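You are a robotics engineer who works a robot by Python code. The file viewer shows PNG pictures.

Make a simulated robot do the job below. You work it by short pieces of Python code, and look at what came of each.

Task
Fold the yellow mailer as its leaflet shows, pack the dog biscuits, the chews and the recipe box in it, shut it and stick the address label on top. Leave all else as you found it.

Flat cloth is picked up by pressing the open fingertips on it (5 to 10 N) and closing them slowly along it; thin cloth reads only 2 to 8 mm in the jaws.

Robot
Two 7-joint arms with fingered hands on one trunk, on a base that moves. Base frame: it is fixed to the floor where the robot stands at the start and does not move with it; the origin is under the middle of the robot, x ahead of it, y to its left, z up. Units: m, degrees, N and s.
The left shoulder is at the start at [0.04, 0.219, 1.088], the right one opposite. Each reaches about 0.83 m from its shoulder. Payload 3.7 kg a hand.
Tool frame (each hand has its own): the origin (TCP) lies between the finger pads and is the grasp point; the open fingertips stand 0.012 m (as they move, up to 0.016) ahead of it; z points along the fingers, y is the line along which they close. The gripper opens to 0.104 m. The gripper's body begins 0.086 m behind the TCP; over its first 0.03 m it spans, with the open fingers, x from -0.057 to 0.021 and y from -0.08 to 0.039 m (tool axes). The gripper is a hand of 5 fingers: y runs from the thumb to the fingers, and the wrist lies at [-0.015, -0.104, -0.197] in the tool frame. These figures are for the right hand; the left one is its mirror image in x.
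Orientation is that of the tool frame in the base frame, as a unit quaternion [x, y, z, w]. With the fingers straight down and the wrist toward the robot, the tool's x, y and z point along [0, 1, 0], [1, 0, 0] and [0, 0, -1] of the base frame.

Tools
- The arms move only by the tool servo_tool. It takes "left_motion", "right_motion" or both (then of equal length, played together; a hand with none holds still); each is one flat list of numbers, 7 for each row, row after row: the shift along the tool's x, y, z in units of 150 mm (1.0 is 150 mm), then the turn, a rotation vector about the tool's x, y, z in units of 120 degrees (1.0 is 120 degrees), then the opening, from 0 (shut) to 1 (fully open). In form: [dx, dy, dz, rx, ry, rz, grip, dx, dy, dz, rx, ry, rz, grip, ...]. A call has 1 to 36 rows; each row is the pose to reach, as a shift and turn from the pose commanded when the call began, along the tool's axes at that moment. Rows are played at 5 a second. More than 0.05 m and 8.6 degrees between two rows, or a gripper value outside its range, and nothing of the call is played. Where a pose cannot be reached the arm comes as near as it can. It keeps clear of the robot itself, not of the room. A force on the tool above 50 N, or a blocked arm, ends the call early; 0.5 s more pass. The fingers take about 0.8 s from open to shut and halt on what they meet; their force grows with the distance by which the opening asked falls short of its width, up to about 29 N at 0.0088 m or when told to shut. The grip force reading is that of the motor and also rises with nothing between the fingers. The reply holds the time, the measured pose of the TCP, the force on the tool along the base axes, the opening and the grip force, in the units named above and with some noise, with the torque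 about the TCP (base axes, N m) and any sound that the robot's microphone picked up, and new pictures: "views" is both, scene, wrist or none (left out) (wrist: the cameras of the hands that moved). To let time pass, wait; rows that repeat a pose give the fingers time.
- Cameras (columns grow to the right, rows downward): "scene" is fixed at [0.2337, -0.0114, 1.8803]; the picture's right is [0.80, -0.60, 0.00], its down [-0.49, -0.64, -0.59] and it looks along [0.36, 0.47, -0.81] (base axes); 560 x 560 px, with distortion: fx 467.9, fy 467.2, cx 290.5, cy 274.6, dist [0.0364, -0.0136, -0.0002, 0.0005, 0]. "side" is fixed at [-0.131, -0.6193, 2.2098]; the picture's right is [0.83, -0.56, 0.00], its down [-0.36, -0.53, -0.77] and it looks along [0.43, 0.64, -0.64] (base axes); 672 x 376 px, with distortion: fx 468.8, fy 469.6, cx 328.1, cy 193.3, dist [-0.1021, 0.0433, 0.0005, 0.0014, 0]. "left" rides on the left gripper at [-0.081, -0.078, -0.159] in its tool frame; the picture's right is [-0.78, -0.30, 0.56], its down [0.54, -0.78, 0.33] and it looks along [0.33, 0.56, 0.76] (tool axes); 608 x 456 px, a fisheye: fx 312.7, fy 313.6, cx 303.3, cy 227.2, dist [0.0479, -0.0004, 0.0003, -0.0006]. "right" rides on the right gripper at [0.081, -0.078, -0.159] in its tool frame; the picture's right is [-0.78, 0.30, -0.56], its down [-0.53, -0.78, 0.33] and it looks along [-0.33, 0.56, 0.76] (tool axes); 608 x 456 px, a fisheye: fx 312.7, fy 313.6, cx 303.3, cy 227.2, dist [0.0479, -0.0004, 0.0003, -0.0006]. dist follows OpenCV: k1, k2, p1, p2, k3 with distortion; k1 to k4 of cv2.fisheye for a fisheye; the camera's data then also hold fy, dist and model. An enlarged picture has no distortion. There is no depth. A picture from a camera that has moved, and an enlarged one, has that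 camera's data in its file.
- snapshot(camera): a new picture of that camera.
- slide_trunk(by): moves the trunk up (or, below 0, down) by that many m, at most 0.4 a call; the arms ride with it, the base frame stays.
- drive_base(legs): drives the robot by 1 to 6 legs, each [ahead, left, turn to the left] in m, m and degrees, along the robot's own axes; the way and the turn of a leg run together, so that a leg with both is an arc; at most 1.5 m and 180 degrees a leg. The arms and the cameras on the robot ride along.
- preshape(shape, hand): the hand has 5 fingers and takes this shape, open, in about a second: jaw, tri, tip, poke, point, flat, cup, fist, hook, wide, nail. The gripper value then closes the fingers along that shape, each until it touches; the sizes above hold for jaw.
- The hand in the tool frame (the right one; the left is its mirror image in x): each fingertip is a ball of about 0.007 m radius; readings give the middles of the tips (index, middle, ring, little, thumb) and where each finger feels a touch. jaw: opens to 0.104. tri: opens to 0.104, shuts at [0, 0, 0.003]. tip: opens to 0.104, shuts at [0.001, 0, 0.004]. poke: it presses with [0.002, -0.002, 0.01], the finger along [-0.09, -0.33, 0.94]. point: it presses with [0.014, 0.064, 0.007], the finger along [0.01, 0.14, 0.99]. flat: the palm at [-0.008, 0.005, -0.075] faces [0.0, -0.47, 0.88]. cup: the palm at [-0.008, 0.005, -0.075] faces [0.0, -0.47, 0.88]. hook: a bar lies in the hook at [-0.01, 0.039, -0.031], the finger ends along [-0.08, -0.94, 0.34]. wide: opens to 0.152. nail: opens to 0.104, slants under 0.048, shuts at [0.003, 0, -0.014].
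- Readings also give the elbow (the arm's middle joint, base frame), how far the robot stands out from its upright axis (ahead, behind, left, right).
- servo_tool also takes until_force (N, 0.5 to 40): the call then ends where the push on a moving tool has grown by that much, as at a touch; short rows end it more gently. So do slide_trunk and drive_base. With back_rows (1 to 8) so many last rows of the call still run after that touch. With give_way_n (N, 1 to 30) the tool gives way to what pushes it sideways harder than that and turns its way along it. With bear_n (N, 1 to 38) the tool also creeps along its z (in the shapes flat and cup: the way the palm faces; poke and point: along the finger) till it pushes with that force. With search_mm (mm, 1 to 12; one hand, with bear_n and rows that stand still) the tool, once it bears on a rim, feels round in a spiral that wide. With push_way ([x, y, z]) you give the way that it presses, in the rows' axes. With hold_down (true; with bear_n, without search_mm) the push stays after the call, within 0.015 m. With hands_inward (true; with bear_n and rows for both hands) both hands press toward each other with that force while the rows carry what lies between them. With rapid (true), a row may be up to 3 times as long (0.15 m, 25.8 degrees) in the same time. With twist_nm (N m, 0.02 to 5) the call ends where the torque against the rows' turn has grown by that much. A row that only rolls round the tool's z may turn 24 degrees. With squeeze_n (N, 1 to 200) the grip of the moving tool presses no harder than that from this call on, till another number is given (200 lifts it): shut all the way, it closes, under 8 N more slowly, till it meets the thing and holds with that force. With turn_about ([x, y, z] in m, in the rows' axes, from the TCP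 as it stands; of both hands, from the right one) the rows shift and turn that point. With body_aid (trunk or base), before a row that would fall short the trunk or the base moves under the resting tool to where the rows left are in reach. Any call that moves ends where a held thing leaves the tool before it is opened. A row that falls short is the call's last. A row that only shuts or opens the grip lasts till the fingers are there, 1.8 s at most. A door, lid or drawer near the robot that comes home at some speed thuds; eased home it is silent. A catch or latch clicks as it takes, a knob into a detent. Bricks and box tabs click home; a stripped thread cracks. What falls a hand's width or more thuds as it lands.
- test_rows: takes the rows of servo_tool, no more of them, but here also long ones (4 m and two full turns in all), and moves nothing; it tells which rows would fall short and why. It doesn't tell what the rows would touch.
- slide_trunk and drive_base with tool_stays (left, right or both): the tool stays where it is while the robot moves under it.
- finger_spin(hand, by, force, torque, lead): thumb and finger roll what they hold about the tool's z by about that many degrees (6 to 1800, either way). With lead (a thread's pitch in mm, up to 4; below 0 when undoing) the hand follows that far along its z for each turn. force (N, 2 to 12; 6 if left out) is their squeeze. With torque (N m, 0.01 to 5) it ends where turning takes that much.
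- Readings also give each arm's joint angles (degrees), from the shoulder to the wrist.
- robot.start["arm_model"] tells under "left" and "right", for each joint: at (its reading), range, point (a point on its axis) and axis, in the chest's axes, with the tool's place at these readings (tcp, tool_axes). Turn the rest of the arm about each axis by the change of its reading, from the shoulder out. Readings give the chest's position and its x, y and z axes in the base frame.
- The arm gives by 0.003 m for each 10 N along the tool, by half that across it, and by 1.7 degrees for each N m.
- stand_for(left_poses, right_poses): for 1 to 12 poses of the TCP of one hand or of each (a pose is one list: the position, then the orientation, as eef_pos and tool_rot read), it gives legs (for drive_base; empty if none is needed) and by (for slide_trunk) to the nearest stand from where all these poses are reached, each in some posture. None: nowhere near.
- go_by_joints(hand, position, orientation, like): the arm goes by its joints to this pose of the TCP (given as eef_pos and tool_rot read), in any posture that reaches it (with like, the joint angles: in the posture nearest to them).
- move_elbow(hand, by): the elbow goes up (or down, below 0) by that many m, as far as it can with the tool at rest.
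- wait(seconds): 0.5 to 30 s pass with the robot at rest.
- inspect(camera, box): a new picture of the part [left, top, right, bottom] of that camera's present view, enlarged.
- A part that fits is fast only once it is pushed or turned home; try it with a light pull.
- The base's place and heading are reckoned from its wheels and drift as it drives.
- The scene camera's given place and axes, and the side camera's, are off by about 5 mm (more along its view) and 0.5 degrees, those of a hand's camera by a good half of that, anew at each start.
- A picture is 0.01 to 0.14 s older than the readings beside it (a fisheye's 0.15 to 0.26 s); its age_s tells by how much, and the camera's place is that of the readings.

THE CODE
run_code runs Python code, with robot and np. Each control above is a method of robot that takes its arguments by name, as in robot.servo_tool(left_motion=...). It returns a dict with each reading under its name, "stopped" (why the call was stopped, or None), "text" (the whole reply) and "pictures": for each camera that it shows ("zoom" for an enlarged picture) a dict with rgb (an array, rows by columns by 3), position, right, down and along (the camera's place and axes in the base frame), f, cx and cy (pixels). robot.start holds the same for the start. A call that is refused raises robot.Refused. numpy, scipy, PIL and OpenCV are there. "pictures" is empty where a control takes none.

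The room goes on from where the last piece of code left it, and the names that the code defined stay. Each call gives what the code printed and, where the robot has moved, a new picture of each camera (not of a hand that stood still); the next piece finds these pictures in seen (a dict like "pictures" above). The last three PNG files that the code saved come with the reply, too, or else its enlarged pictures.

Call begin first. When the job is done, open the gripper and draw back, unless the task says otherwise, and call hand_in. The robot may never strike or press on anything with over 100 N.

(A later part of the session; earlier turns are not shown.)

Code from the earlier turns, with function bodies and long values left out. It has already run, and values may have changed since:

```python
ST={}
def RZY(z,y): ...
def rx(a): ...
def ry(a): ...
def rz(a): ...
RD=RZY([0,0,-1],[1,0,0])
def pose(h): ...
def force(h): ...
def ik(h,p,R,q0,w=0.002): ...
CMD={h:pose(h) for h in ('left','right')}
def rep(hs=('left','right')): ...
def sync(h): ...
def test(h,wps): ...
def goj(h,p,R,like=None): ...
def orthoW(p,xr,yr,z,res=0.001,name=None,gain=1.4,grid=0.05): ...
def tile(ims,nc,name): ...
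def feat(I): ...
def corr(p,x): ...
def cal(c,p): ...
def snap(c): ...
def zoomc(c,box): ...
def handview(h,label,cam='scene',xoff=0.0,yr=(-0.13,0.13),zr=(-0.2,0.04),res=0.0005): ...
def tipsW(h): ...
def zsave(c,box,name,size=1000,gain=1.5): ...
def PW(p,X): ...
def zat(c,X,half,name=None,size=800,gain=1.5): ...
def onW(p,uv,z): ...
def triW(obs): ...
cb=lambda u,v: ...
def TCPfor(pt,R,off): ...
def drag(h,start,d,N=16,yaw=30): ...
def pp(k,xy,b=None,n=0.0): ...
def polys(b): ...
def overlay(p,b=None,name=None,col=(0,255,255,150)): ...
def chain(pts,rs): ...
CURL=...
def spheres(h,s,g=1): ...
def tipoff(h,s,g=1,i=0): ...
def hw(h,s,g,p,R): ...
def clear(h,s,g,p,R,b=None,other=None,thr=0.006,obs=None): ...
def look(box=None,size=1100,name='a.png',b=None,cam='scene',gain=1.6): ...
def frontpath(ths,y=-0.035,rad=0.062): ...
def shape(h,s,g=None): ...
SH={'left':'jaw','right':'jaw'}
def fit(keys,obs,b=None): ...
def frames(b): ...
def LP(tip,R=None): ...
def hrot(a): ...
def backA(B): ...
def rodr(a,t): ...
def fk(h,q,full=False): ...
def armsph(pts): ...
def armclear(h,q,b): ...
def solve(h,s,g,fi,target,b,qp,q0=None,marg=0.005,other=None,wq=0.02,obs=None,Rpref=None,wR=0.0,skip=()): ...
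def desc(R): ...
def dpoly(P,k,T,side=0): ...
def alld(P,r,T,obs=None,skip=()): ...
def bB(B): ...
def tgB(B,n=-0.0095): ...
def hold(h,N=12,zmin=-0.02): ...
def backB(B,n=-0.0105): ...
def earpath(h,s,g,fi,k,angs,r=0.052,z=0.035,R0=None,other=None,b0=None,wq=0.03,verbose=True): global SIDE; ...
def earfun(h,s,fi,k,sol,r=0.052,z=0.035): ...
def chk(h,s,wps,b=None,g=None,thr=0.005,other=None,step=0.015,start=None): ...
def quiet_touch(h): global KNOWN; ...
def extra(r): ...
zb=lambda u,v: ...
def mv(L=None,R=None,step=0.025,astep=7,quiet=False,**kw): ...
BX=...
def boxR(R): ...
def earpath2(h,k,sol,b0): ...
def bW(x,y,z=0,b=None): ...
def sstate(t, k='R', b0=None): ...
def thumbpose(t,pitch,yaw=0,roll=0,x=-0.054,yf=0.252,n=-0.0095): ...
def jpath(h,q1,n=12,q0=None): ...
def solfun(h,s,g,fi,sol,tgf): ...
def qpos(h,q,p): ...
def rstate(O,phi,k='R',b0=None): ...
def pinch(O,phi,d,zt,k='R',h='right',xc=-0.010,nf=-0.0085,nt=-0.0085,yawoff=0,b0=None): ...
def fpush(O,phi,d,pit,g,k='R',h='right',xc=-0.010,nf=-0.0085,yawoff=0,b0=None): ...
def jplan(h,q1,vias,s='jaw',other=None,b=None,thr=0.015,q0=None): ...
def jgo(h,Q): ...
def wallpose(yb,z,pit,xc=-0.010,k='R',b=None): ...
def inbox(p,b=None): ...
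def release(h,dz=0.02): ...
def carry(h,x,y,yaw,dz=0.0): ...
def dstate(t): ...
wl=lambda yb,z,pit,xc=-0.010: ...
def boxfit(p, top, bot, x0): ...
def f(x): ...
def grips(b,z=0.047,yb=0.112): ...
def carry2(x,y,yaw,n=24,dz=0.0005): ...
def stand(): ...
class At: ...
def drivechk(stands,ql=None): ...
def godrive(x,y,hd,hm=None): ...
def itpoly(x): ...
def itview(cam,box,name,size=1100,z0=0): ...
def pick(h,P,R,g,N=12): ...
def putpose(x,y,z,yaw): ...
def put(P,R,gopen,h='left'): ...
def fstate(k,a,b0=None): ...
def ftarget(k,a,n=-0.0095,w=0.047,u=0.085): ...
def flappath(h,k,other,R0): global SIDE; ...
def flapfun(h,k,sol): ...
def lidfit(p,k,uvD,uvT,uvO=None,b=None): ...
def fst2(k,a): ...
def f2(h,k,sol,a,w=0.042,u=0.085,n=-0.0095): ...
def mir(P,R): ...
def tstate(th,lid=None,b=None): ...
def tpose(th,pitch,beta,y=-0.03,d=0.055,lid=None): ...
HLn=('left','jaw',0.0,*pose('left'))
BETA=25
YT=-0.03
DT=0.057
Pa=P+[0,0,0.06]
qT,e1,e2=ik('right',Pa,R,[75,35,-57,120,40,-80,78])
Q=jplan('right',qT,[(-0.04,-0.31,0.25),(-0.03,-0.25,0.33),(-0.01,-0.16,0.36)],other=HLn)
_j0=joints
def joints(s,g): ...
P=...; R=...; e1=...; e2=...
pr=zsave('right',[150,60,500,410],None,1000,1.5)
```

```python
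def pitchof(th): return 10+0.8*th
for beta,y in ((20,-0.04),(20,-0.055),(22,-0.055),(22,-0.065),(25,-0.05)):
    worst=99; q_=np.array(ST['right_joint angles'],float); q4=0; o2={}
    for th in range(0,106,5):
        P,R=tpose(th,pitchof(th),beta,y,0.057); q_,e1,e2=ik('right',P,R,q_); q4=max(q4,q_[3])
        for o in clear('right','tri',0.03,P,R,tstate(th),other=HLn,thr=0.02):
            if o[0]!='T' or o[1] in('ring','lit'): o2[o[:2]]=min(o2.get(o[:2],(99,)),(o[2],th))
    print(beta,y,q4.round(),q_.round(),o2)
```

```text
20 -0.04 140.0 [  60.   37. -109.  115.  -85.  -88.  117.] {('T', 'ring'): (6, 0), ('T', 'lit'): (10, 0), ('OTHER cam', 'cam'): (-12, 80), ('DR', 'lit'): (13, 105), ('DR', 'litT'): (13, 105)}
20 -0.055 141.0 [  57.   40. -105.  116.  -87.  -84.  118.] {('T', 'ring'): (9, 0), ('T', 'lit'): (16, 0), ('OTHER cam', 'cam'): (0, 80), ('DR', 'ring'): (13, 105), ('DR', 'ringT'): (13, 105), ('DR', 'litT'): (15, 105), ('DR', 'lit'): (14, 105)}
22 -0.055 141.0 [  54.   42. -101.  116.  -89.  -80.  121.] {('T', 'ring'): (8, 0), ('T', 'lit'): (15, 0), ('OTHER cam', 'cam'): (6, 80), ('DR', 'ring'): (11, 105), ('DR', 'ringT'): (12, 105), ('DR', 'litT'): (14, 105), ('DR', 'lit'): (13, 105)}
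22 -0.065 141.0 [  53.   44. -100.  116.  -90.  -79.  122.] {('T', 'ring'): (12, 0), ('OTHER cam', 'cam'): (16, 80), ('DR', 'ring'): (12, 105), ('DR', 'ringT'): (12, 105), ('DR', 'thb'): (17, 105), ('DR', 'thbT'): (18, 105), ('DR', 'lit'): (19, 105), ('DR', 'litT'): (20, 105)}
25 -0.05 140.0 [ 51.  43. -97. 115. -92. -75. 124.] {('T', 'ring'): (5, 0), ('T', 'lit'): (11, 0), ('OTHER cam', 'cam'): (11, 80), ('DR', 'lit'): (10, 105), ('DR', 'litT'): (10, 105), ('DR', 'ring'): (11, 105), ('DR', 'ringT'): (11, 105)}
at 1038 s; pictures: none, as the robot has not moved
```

```python
BETA=23; YT=-0.062; DT=0.057
def pitchof(th): return 10+0.75*th
def tp(th,lid=None): return tpose(th,pitchof(th),BETA,YT,DT,lid)
P,R=tp(1)
mv(R=[(P+[0,0,0.04],R,0.4)])
mv(R=[(P,R,0.4)],step=0.008)
r=test('right',[tp(th) for th in range(5,106,5)]); print(r['text'][:600])
robot.wait(seconds=0.5)
pr=zsave('right',[150,60,500,410],None,1000,1.5); overlay(pr,BX,'b.png')
```

```text
R p [ 0.0033 -0.1039  0.3283] F [0.1 0.4 0. ] w 0.0388 gf 0.1 q [ 95  41 -69 113  64 -76  78]
  R p [ 0.0026 -0.1049  0.2873] F [-0.6 -0.7 -0.3] w 0.0403 gf 0.1 q [ 92  43 -73 116  59 -72  81]
  >> every row is in reach
  >> right fingertips at the last pose, as now bent (base frame): [[0.588, 0.411, 1.093], [0.596, 0.395, 1.094], [0.549, 0.355, 1.06], [0.548, 0.342, 1.059], [0.59, 0.402, 1.038]]
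every row is in reach
right fingertips at the last pose, as now bent (base frame): [[0.588, 0.411, 1.093], [0.596, 0.395, 1.094], [0.549, 0.355, 1.06], [0.548, 0.342, 1.059], [0.59, 0.402, 1.038]]
at 1041 s; pictures: scene, right, side, b.png
```

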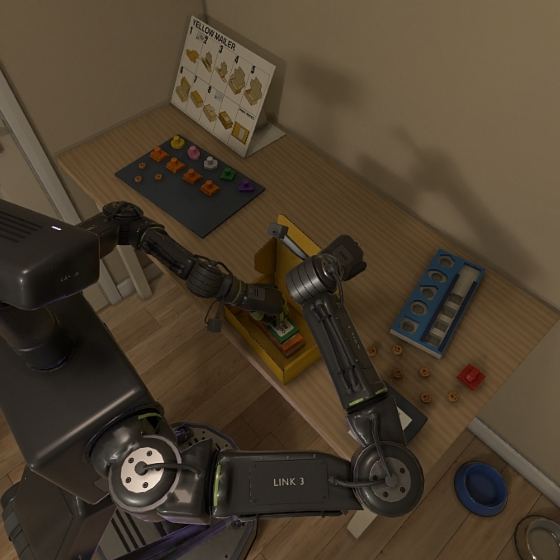

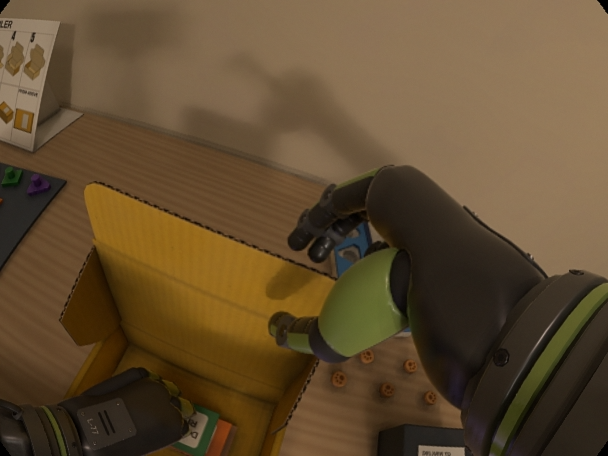

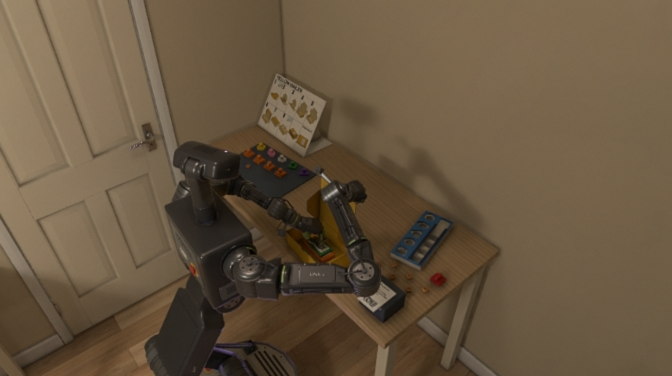

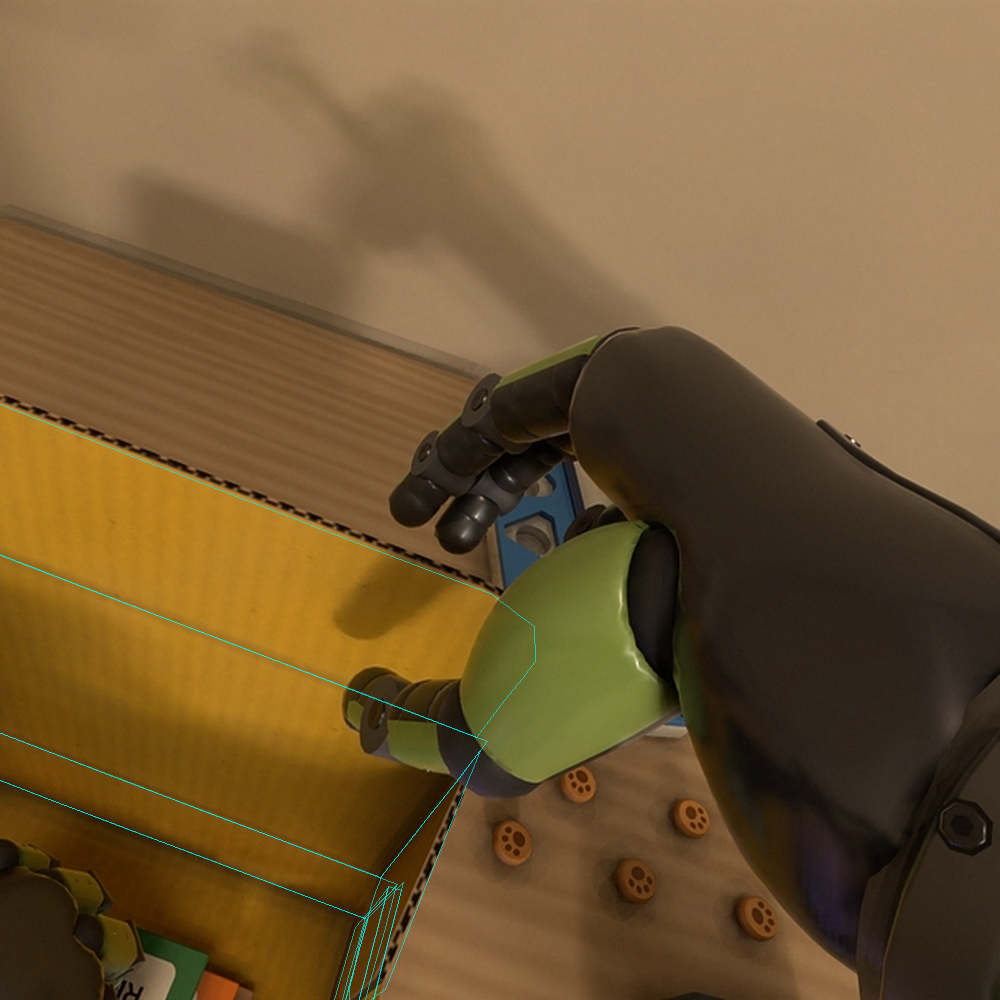

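```python
DT=0.056
P,R=tp(1)
mv(R=[(P,R,0.15,3),(P,R,0.0,3),(P,R,0.0,3)],squeeze_n=20)
for th in (12,22,32,42):
    mv(R=[tp(th-5),tp(th)],step=0.004,astep=3)
robot.wait(seconds=0.5)
pr=zsave('right',[0,60,396,456],None,1000,1.5); overlay(pr,tstate(42),'b.png')
pl=zsave('left',[0,0,456,456],None,1000,1.5); overlay(pl,tstate(42),'c.png')
p=look(name='a.png',box=[195,160,445,410],b=tstate(42))
```

```text
>> right_touch: [[0.008, 0.0022, 0.003], [-0.0083, 0.0021, 0.0005], -, -, [-0.0003, -0.0006, 0.0024]]
  R p [ 0.0034 -0.1016  0.2878] F [-0.   0.9 -0.1] w 0.0041 gf 20.1 q [ 92  42 -73 116  59 -72  81]
  >> right_touch: [[0.0082, 0.0039, 0.0028], [-0.0089, 0.0017, 0.0008], -, -, [0.0007, -0.0005, 0.0018]]
  R p [-0.0102 -0.099   0.287 ] F [0.4 1.7 2.6] w 0.0040 gf 19.7 q [ 89  45 -73 124  48 -71  86]
  >> right_touch: [[0.0084, 0.0037, 0.0016], [-0.0093, 0.0022, 0.0006], -, -, [-0.0005, 0.0001, 0.0029]]
  R p [-0.0192 -0.0998  0.2865] F [0.3 1.8 3.7] w 0.0043 gf 19.9 q [ 86  47 -74 130  36 -71  90]
  >> right_touch: [[0.0098, 0.0048, 0.0034], [-0.0093, 0.0017, 0.0011], -, -, [0.0003, 0.0, 0.0032]]
  R p [-0.0291 -0.0989  0.285 ] F [-1.2 -0.4  8.1] w 0.0034 gf 19.7 q [ 84  48 -77 135  24 -72  94]
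  >> right_touch: [[0.0124, 0.0066, 0.0019], [-0.0077, 0.0029, 0.0013], -, -, [0.0003, -0.0001, 0.0032]]
  R p [-0.0373 -0.0994  0.2822] F [-1.6 -0.7 10. ] w 0.0046 gf 19.8 q [ 80  49 -78 139  10 -73  96]
at 1049 s; pictures: scene, right, side, b.png, c.png, a.png
```

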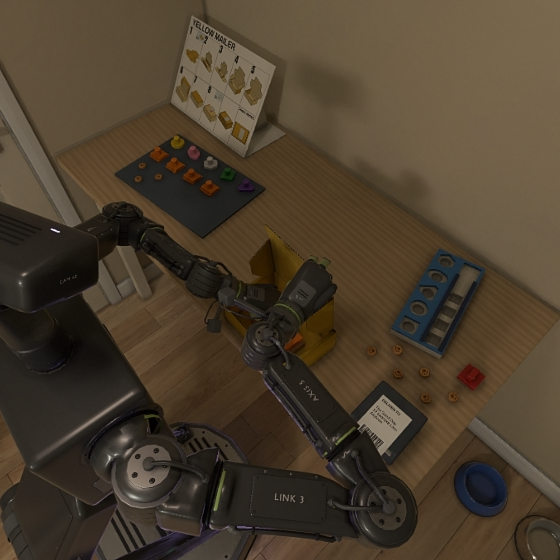

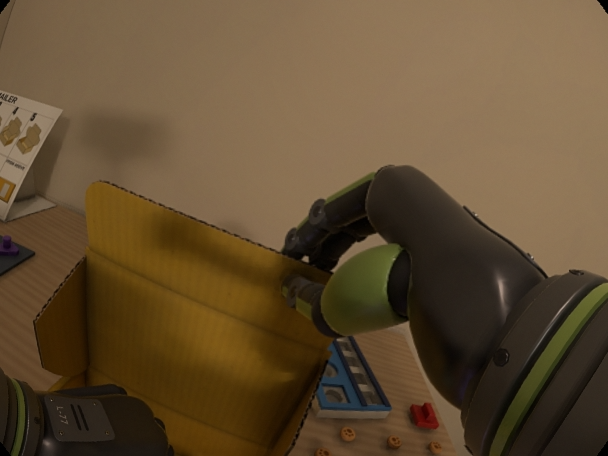

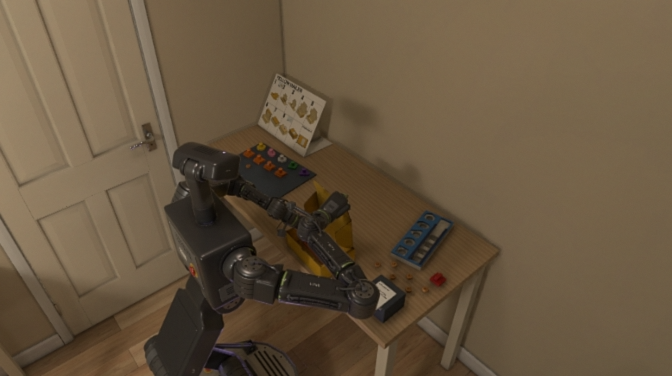

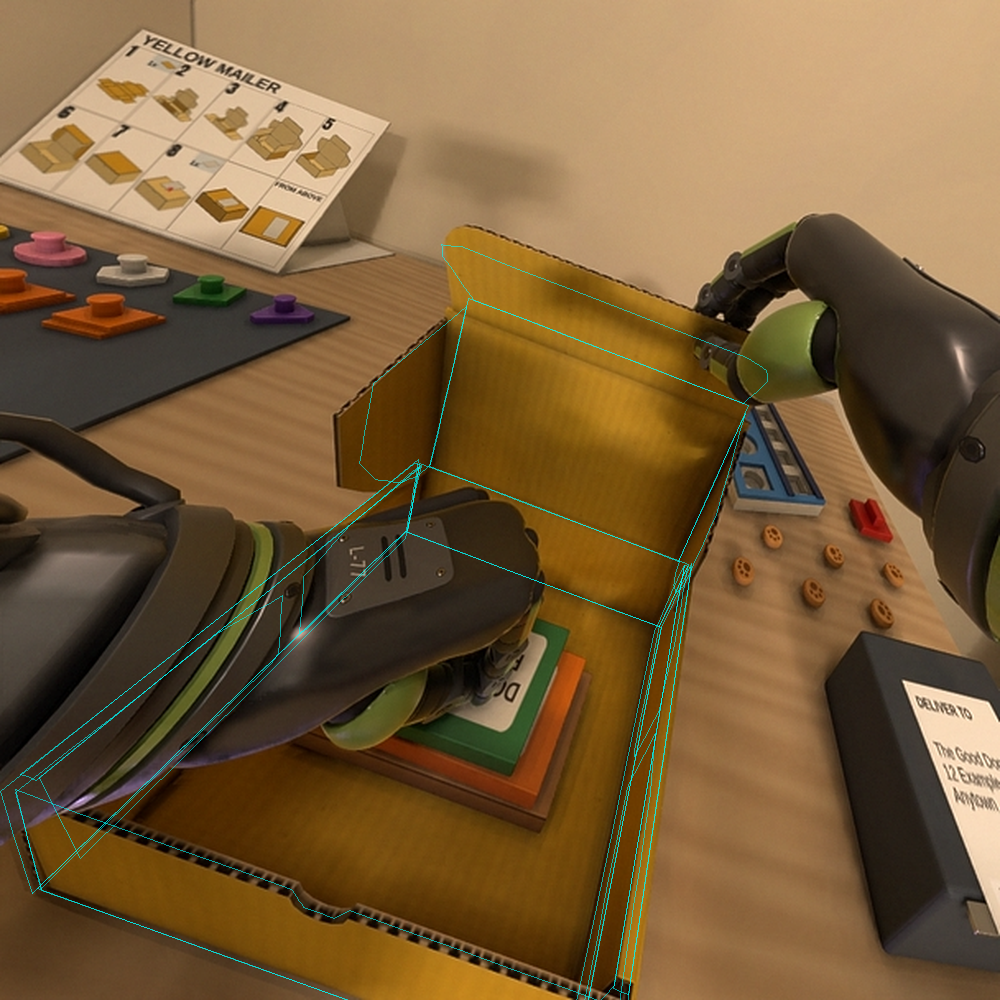

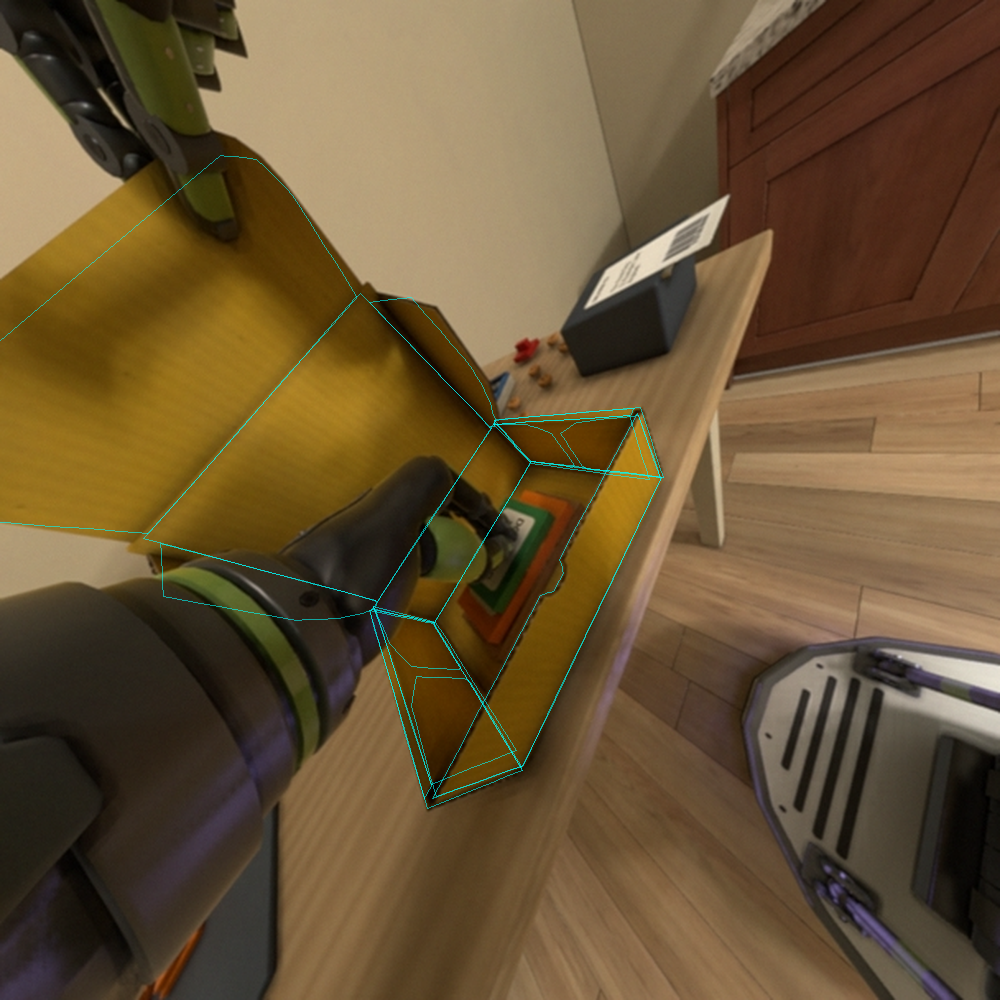

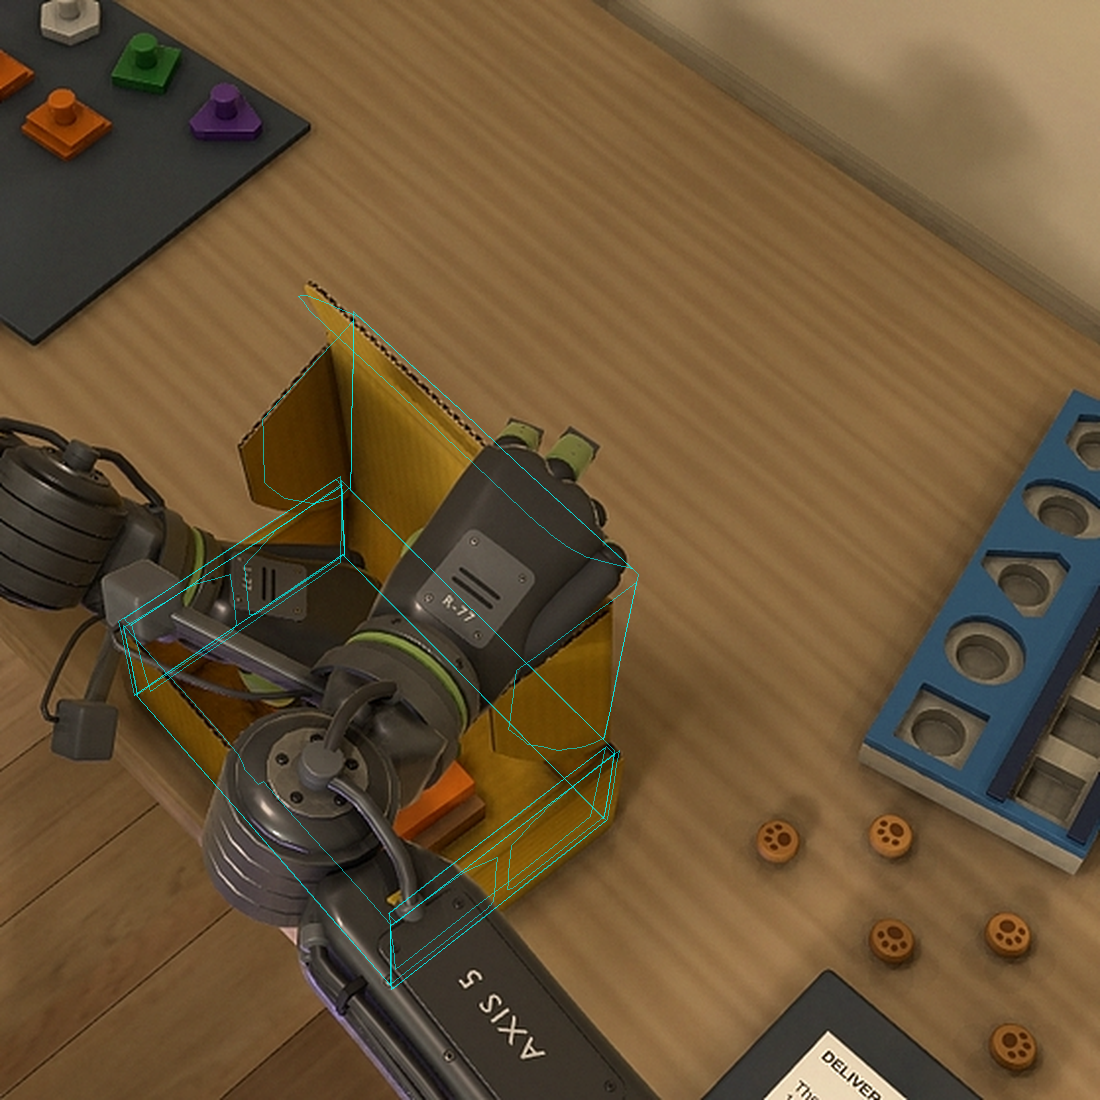

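```python
b=fit(['Lid','T'],[(p,'DL',(0.274,0.174),(240,445)),(p,'DL',(0.297,0.107),(330,345)),(p,'T',(0.375,0.083),(312,284)),(pr,'T',(0.375,0.083),(468,226)),(pr,'DL',(0.274,0.174),(334,416))],tstate(25,3))
def inpan(k,X,b):
    R,t=frames(b)[k]; return (np.atleast_2d(X)-t)@R
print(inpan('T',tipsW('right'),b)-[0.304,0,0]); print(inpan('T',CMD['right'][0],b)-[0.304,0,0]); print(CMD['right'][0],pose('right')[0])
print(ST['text'])
```

```text
{'Lid': 5.1, 'T': 12.7} res mm [0.5 3.9 2.9 1.2 1.1]
[[ 0.0609 -0.0509 -0.0065]
 [ 0.0546 -0.0699 -0.0072]
 [ 0.1016 -0.1109  0.0259]
 [ 0.1008 -0.1239  0.0273]
 [ 0.0552 -0.0602  0.0045]]
[[ 0.0489 -0.0632  0.0026]]
[-0.0358 -0.1001  0.2741] [-0.0373 -0.0994  0.2822]
time: 1048.7
left_eef_pos: [0.5479, 0.4613, 0.9077]
left_tool_rot: [0.882, 0.458, 0.053, 0.1]
left_contact_force: [2.1, -0.9, 13.9]
left_still pressing with: 14
left_ft_torque: [0.03, -0.07, 0.01]
left_gripper_width: 0.0
left_gripper_force: 28.5
left_shape: jaw
left_fingertips: [[-0.0054, 0.0051, 0.0039], [0.0085, 0.001, 0.002], [0.0267, 0.0023, 0.0004], [0.0431, 0.0065, -0.0115], [0.0003, 0.0003, -0.0003]]
left_joint angles: [55.8, 35.0, -77.4, 123.9, 25.0, -63.9, 51.7]
left_elbow: [0.3719, 0.8439, 1.043]
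right_eef_pos: [0.6068, 0.4041, 1.1322]
right_tool_rot: [0.578, 0.714, 0.382, 0.105]
right_contact_force: [-1.5, -0.9, 10.0]
right_ft_torque: [0.04, 0.05, -0.05]
right_gripper_width: 0.0046
right_gripper_force: 19.8
right_shape: tri
right_fingertips: [[0.0108, 0.009, 0.0043], [-0.009, 0.0071, 0.0025], [-0.0247, -0.0041, -0.0655], [-0.0367, -0.0057, -0.0704], [0.002, -0.0034, 0.0014]]
right_touch: [[0.0124, 0.0066, 0.0019], [-0.0077, 0.0029, 0.0013], -, -, [0.0003, -0.0001, 0.0032]]
right_joint angles: [79.6, 48.9, -78.5, 139.2, 9.7, -72.7, 96.4]
right_elbow: [0.4091, 0.0129, 1.1572]
right joints allow a turn about the tool's z of: [80.0, -340.0]
trunk travel left (down, up): [-0.432, 0.04]
robot x, y, heading: [0.129, 0.442, 3.0]
stands out: [0.504, 0.325, 0.452, 0.513]
chest position: [0.1266, 0.4423, 1.1913]
chest axes: [[0.9985, 0.0547, 0.0005], [-0.0547, 0.9985, 0.0003], [-0.0005, -0.0003, 1.0]]
at 1049 s; pictures: none, as the robot has not moved
```

```python
for th in (46,50,54,58):
    P,R=tpose(th,pitchof(42)+(th-42)*0.4,BETA,YT,DT)
    mv(R=[(P,R,None,2)],step=0.004,astep=3); print(CMD['right'][0])
    if abs(force('right')[2])>16: break
robot.wait(seconds=0.5)
pr=zsave('right',[0,60,396,456],None,1000,1.5); overlay(pr,tstate(50,0),'b.png')
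p=look(name='a.png',box=[195,160,445,410],b=tstate(50,0))
```

```text
>> right_touch: [[0.0081, 0.0049, 0.0018], [-0.0081, 0.003, 0.0013], -, -, [-0.0006, 0.001, 0.0026]]
  R p [-0.0405 -0.0974  0.2814] F [-2.1  0.3 13.6] w 0.0054 gf 20.4 q [ 78  49 -79 140   5 -73  97]
[-0.0388 -0.0999  0.2715]
  >> right_touch: [[0.0119, 0.0047, 0.0018], [-0.0082, 0.0029, 0.0014], -, -, [0.0014, 0.0003, 0.0023]]
  R p [-0.0444 -0.099   0.2784] F [-3.3 -1.4 13.7] w 0.0047 gf 19.4 q [ 77  49 -80 141   2 -73  97]
[-0.0416 -0.0998  0.2687]
  >> right_touch: [[0.0126, 0.0042, 0.0024], [-0.0089, 0.0024, 0.0014], -, -, [0.0007, 0.0008, 0.0013]]
  R p [-0.0461 -0.0983  0.2739] F [-2.7 -1.5 10.4] w 0.0045 gf 20.0 q [ 75  50 -81 142  -2 -73  98]
[-0.0441 -0.0996  0.2656]
  >> right_touch: [[0.0107, 0.002, 0.0034], [-0.0089, 0.0018, 0.0018], -, -, [0.001, -0.0008, 0.0022]]
  R p [-0.0481 -0.0983  0.2669] F [-1.7 -1.2  7.5] w 0.0038 gf 20.2 q [ 73  49 -82 142  -6 -73  98]
[-0.0465 -0.0995  0.2624]
at 1053 s; pictures: scene, right, side, b.png, a.png
```

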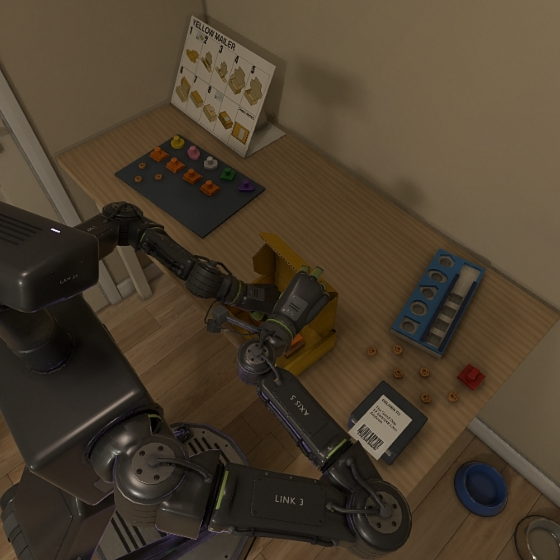

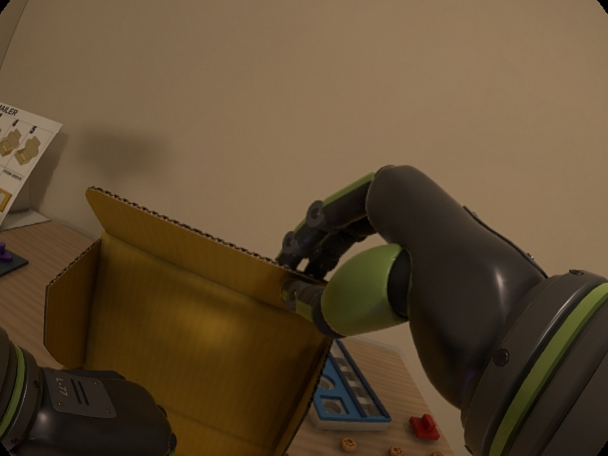

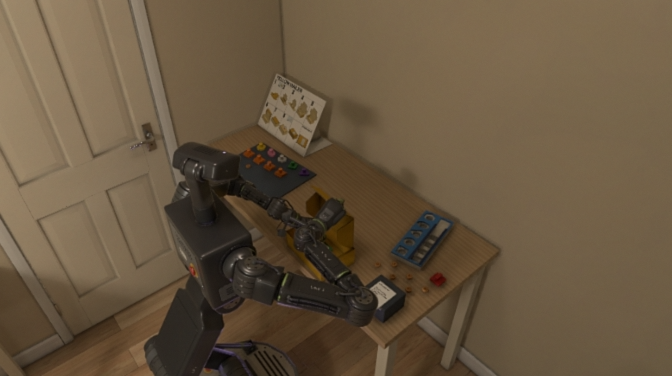

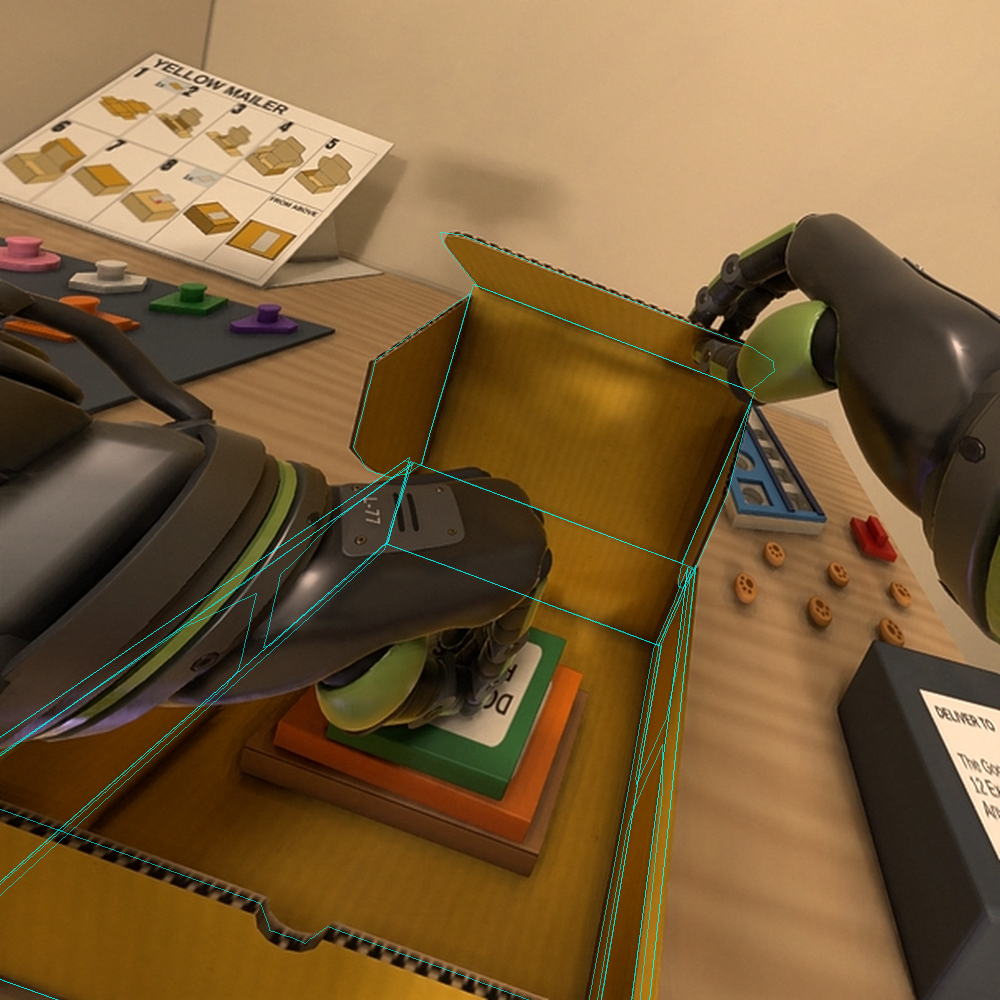

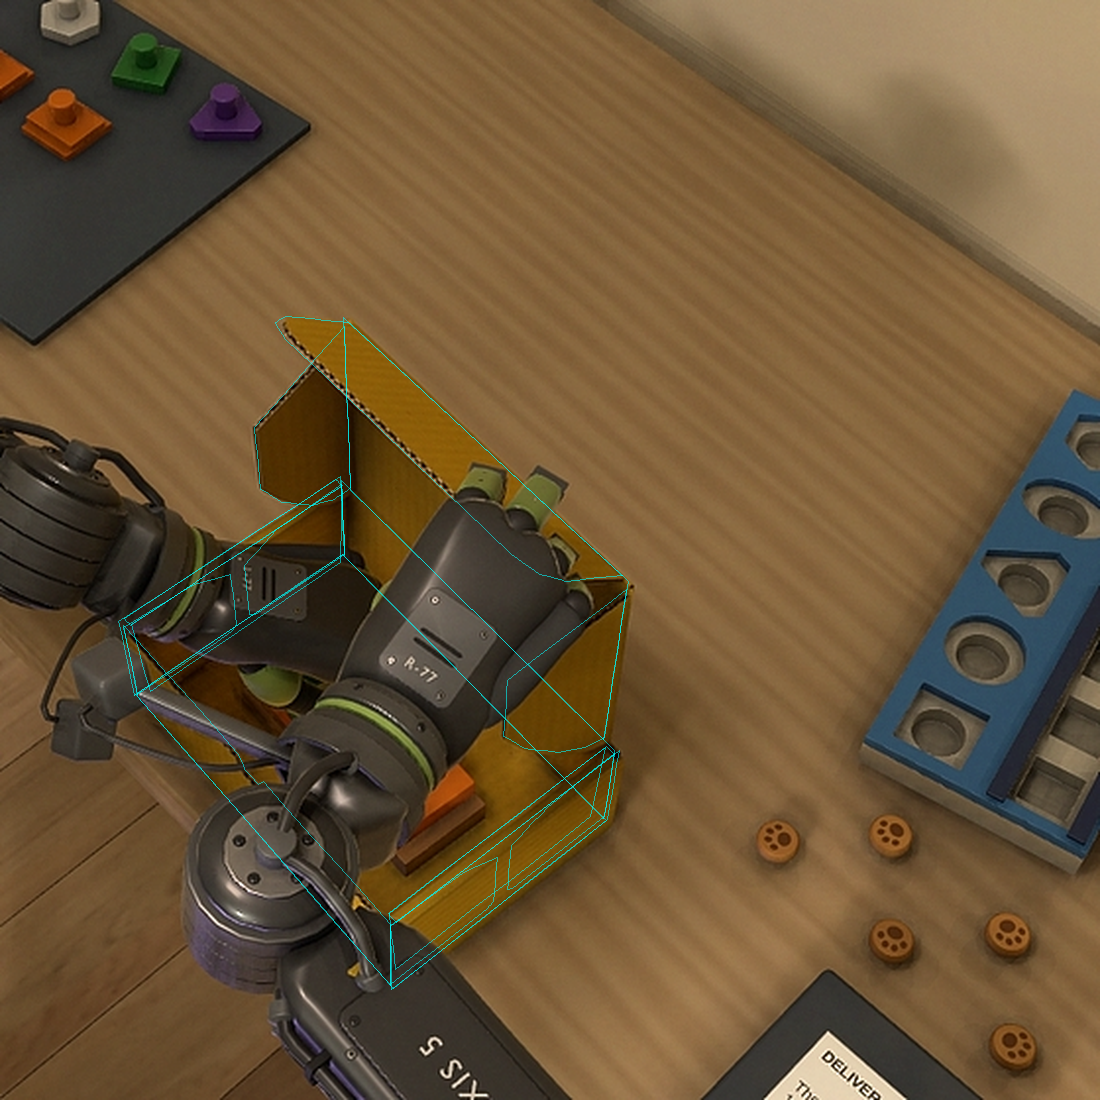

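```python
def pitch2(th): return np.interp(th,[58,70,80,100],[48,60,68,84])
HLn=('left','jaw',0.0,*pose('left'))
for th in (66,72,78,84,90,96,100):
    P,R=tpose(th,pitch2(th),BETA,YT,DT); print(th,[o for o in clear('right','tri',0.03,P,R,tstate(th),other=HLn,thr=0.012) if o[0]!='T'])
for ths in ((62,66,70),(74,78,82),(86,90,94)):
    mv(R=[tpose(th,pitch2(th),BETA,YT,DT) for th in ths],step=0.004,astep=3); print(CMD['right'][0])
robot.wait(seconds=0.5)
pr=zsave('right',[0,60,396,456],None,1000,1.5); overlay(pr,tstate(91,-1),'b.png')
p=look(name='a.png',box=[195,160,445,410],b=tstate(91,-1))
```

```text
66 []
72 []
78 [('OTHER cam', 'cam', 27)]
84 [('OTHER cam', 'cam', 18)]
90 [('OTHER cam', 'cam', 17)]
96 [('OTHER cam', 'cam', 23)]
100 []
  >> right_touch: [[0.007, 0.0025, 0.0024], [-0.0097, 0.0017, 0.0029], -, -, [0.0008, -0.0016, 0.0022]]
  R p [-0.0546 -0.0984  0.2559] F [-1.6  0.9  5.7] w 0.0042 gf 19.9 q [ 63  50 -87 141 -33 -71 102]
[-0.0524 -0.0992  0.2517]
  >> right_touch: [[0.0074, 0.0007, 0.0033], [-0.0099, 0.0009, 0.0027], -, -, [-0.0007, -0.0016, 0.001]]
  R p [-0.0586 -0.0967  0.2432] F [-1.   0.1  4.4] w 0.0042 gf 20.0 q [ 58  49 -91 136 -53 -70 107]
[-0.056 -0.099  0.24 ]
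  >> right_touch: [[0.0078, 0.0011, 0.0024], [-0.0057, 0.0019, 0.0039], -, -, [0.0, -0.0014, 0.0005]]
  R p [-0.0609 -0.0984  0.231 ] F [-1.1 -0.2  4.4] w 0.0046 gf 19.4 q [ 54  48 -94 130 -71 -72 114]
[-0.057  -0.0989  0.2279]
at 1058 s; pictures: scene, right, side, b.png, a.png
```

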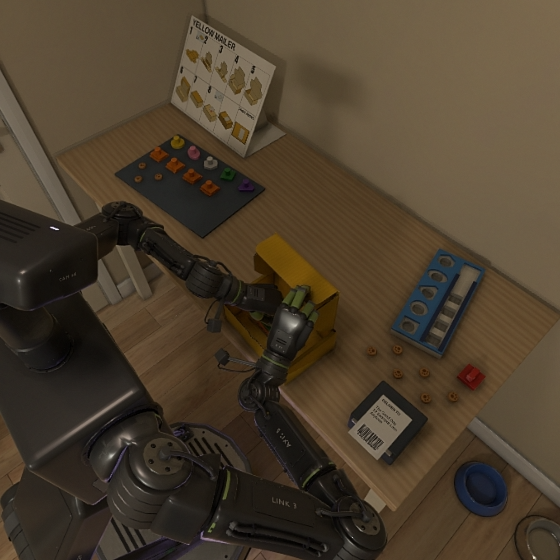

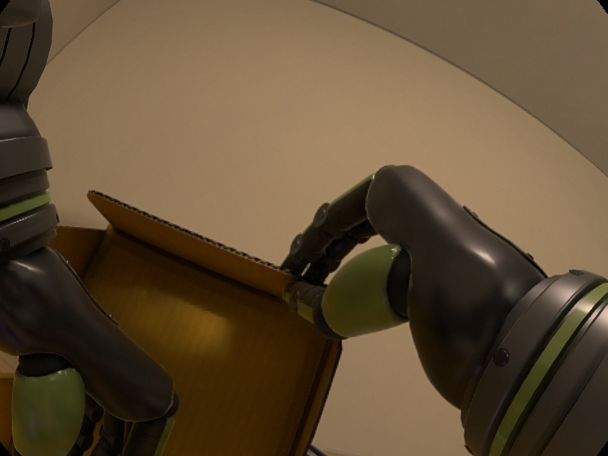

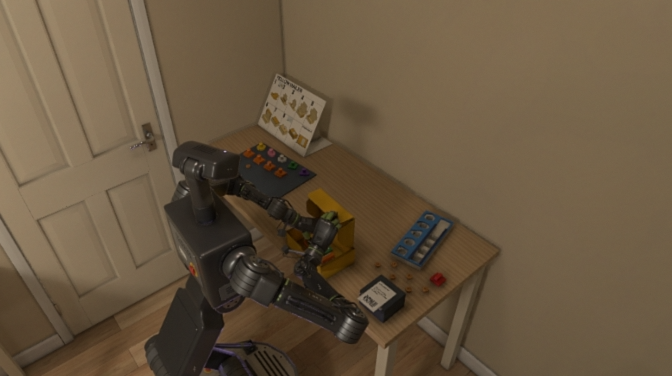

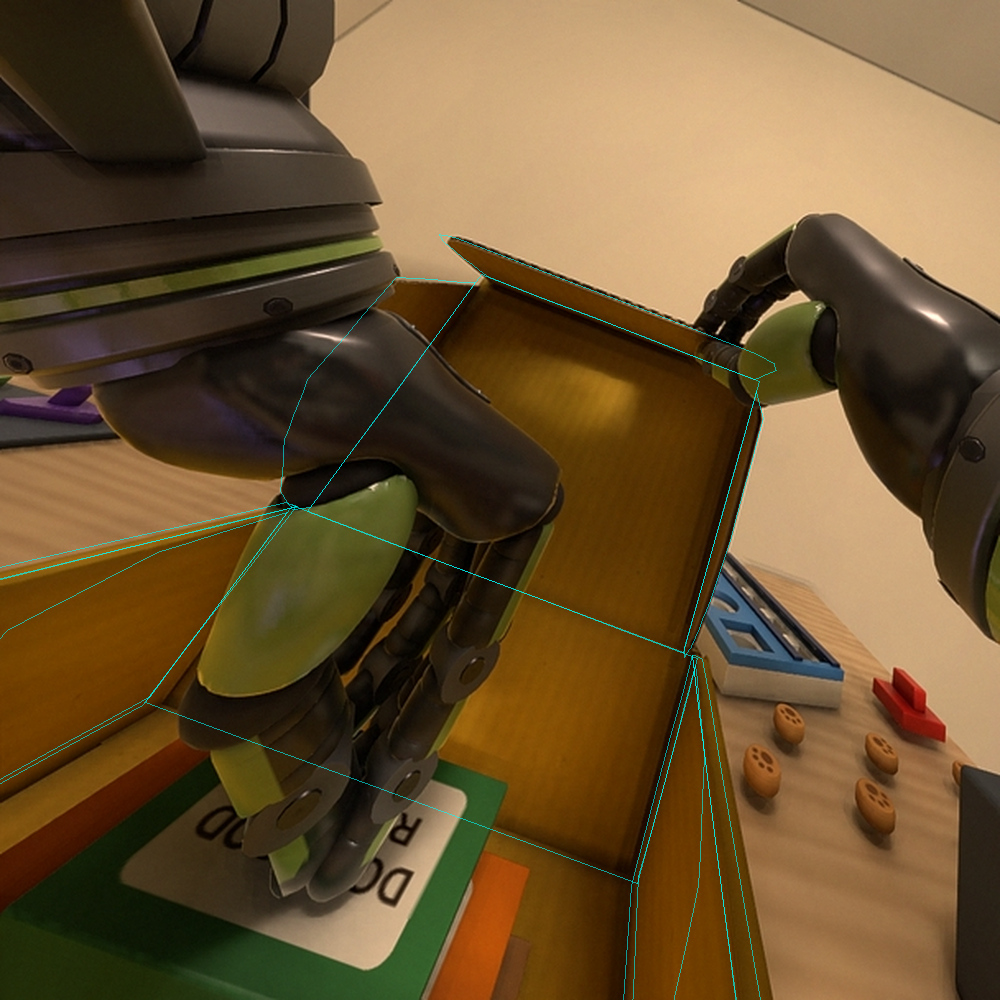

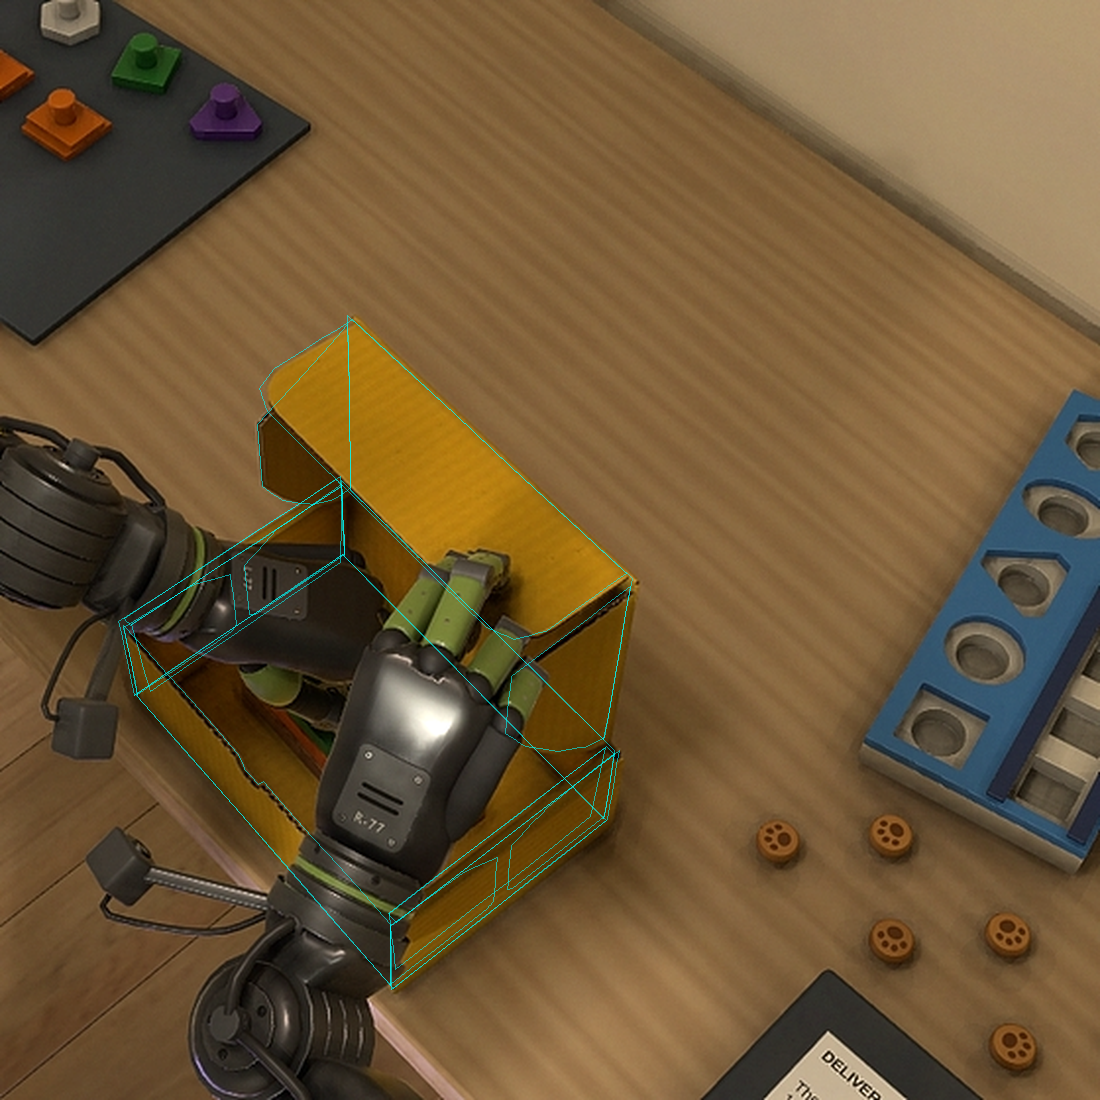

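```python
mv(R=[tpose(th,pitch2(th),BETA,YT,DT) for th in (98,101,104)],step=0.004,astep=3)
robot.wait(seconds=0.5)
p1=look(name='a.png',box=[195,160,445,410],b=tstate(101,-1))
mv(R=[tpose(th,pitch2(th),BETA,YT,DT) for th in (96,88,80,74,68)],step=0.005,astep=4)
P,R=CMD['right']
mv(R=[(P,R,0.3,3),(P,R,0.3,2)],squeeze_n=200)
mv(R=[(P-R[:,2]*0.05+[0,-0.01,0.0],R)],step=0.01)
robot.wait(seconds=0.5)
p2=look(name='b.png',box=[195,160,445,410],b=tstate(68,-1))
```

```text
>> right_touch: [[0.0073, 0.0006, 0.0042], [-0.0087, 0.0022, 0.0044], -, -, [-0.0003, -0.0017, 0.0011]]
  R p [-0.0577 -0.0965  0.2206] F [-0.5  2.4  5.2] w 0.0039 gf 20.6 q [ 52  47 -95 125 -79 -73 118]
  >> right_touch: [[0.0091, 0.0007, 0.0027], [-0.0097, 0.0014, 0.003], -, -, [0.0001, -0.0024, 0.0005]]
  R p [-0.0508 -0.0968  0.2537] F [-0.6  1.7  0. ] w 0.0037 gf 20.3 q [ 64  50 -86 141 -29 -71 101]
  R p [-0.052  -0.0999  0.2533] F [ 0.2 -0.4 -0.1] w 0.0296 gf 0.0 q [ 64  50 -86 141 -29 -71 101]
  >> right hand out of reach, approached as far as the arm can: row 2 (row 2: joint 4 at its end (1 is at the shoulder); short by 0.004 m and 0.0 degrees)
  R p [-0.0632 -0.1069  0.2586] F [-0.4 -0.3  0.2] w 0.0291 gf 0.1 q [ 64  52 -85 144 -28 -72 101]
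Traceback (most recent call last):
  File "code194", line 7, in <module>
    mv(R=[(P-R[:,2]*0.05+[0,-0.01,0.0],R)],step=0.01)
    ~~^^^^^^^^^^^^^^^^^^^^^^^^^^^^^^^^^^^^^^^^^^^^^^^
  File "code74", line 17, in mv
    if short: rep(list(W)); raise RuntimeError('fell short')
                            ^^^^^^^^^^^^^^^^^^^^^^^^^^^^^^^^
RuntimeError: fell short
at 1065 s; pictures: scene, right, side, a.png
```

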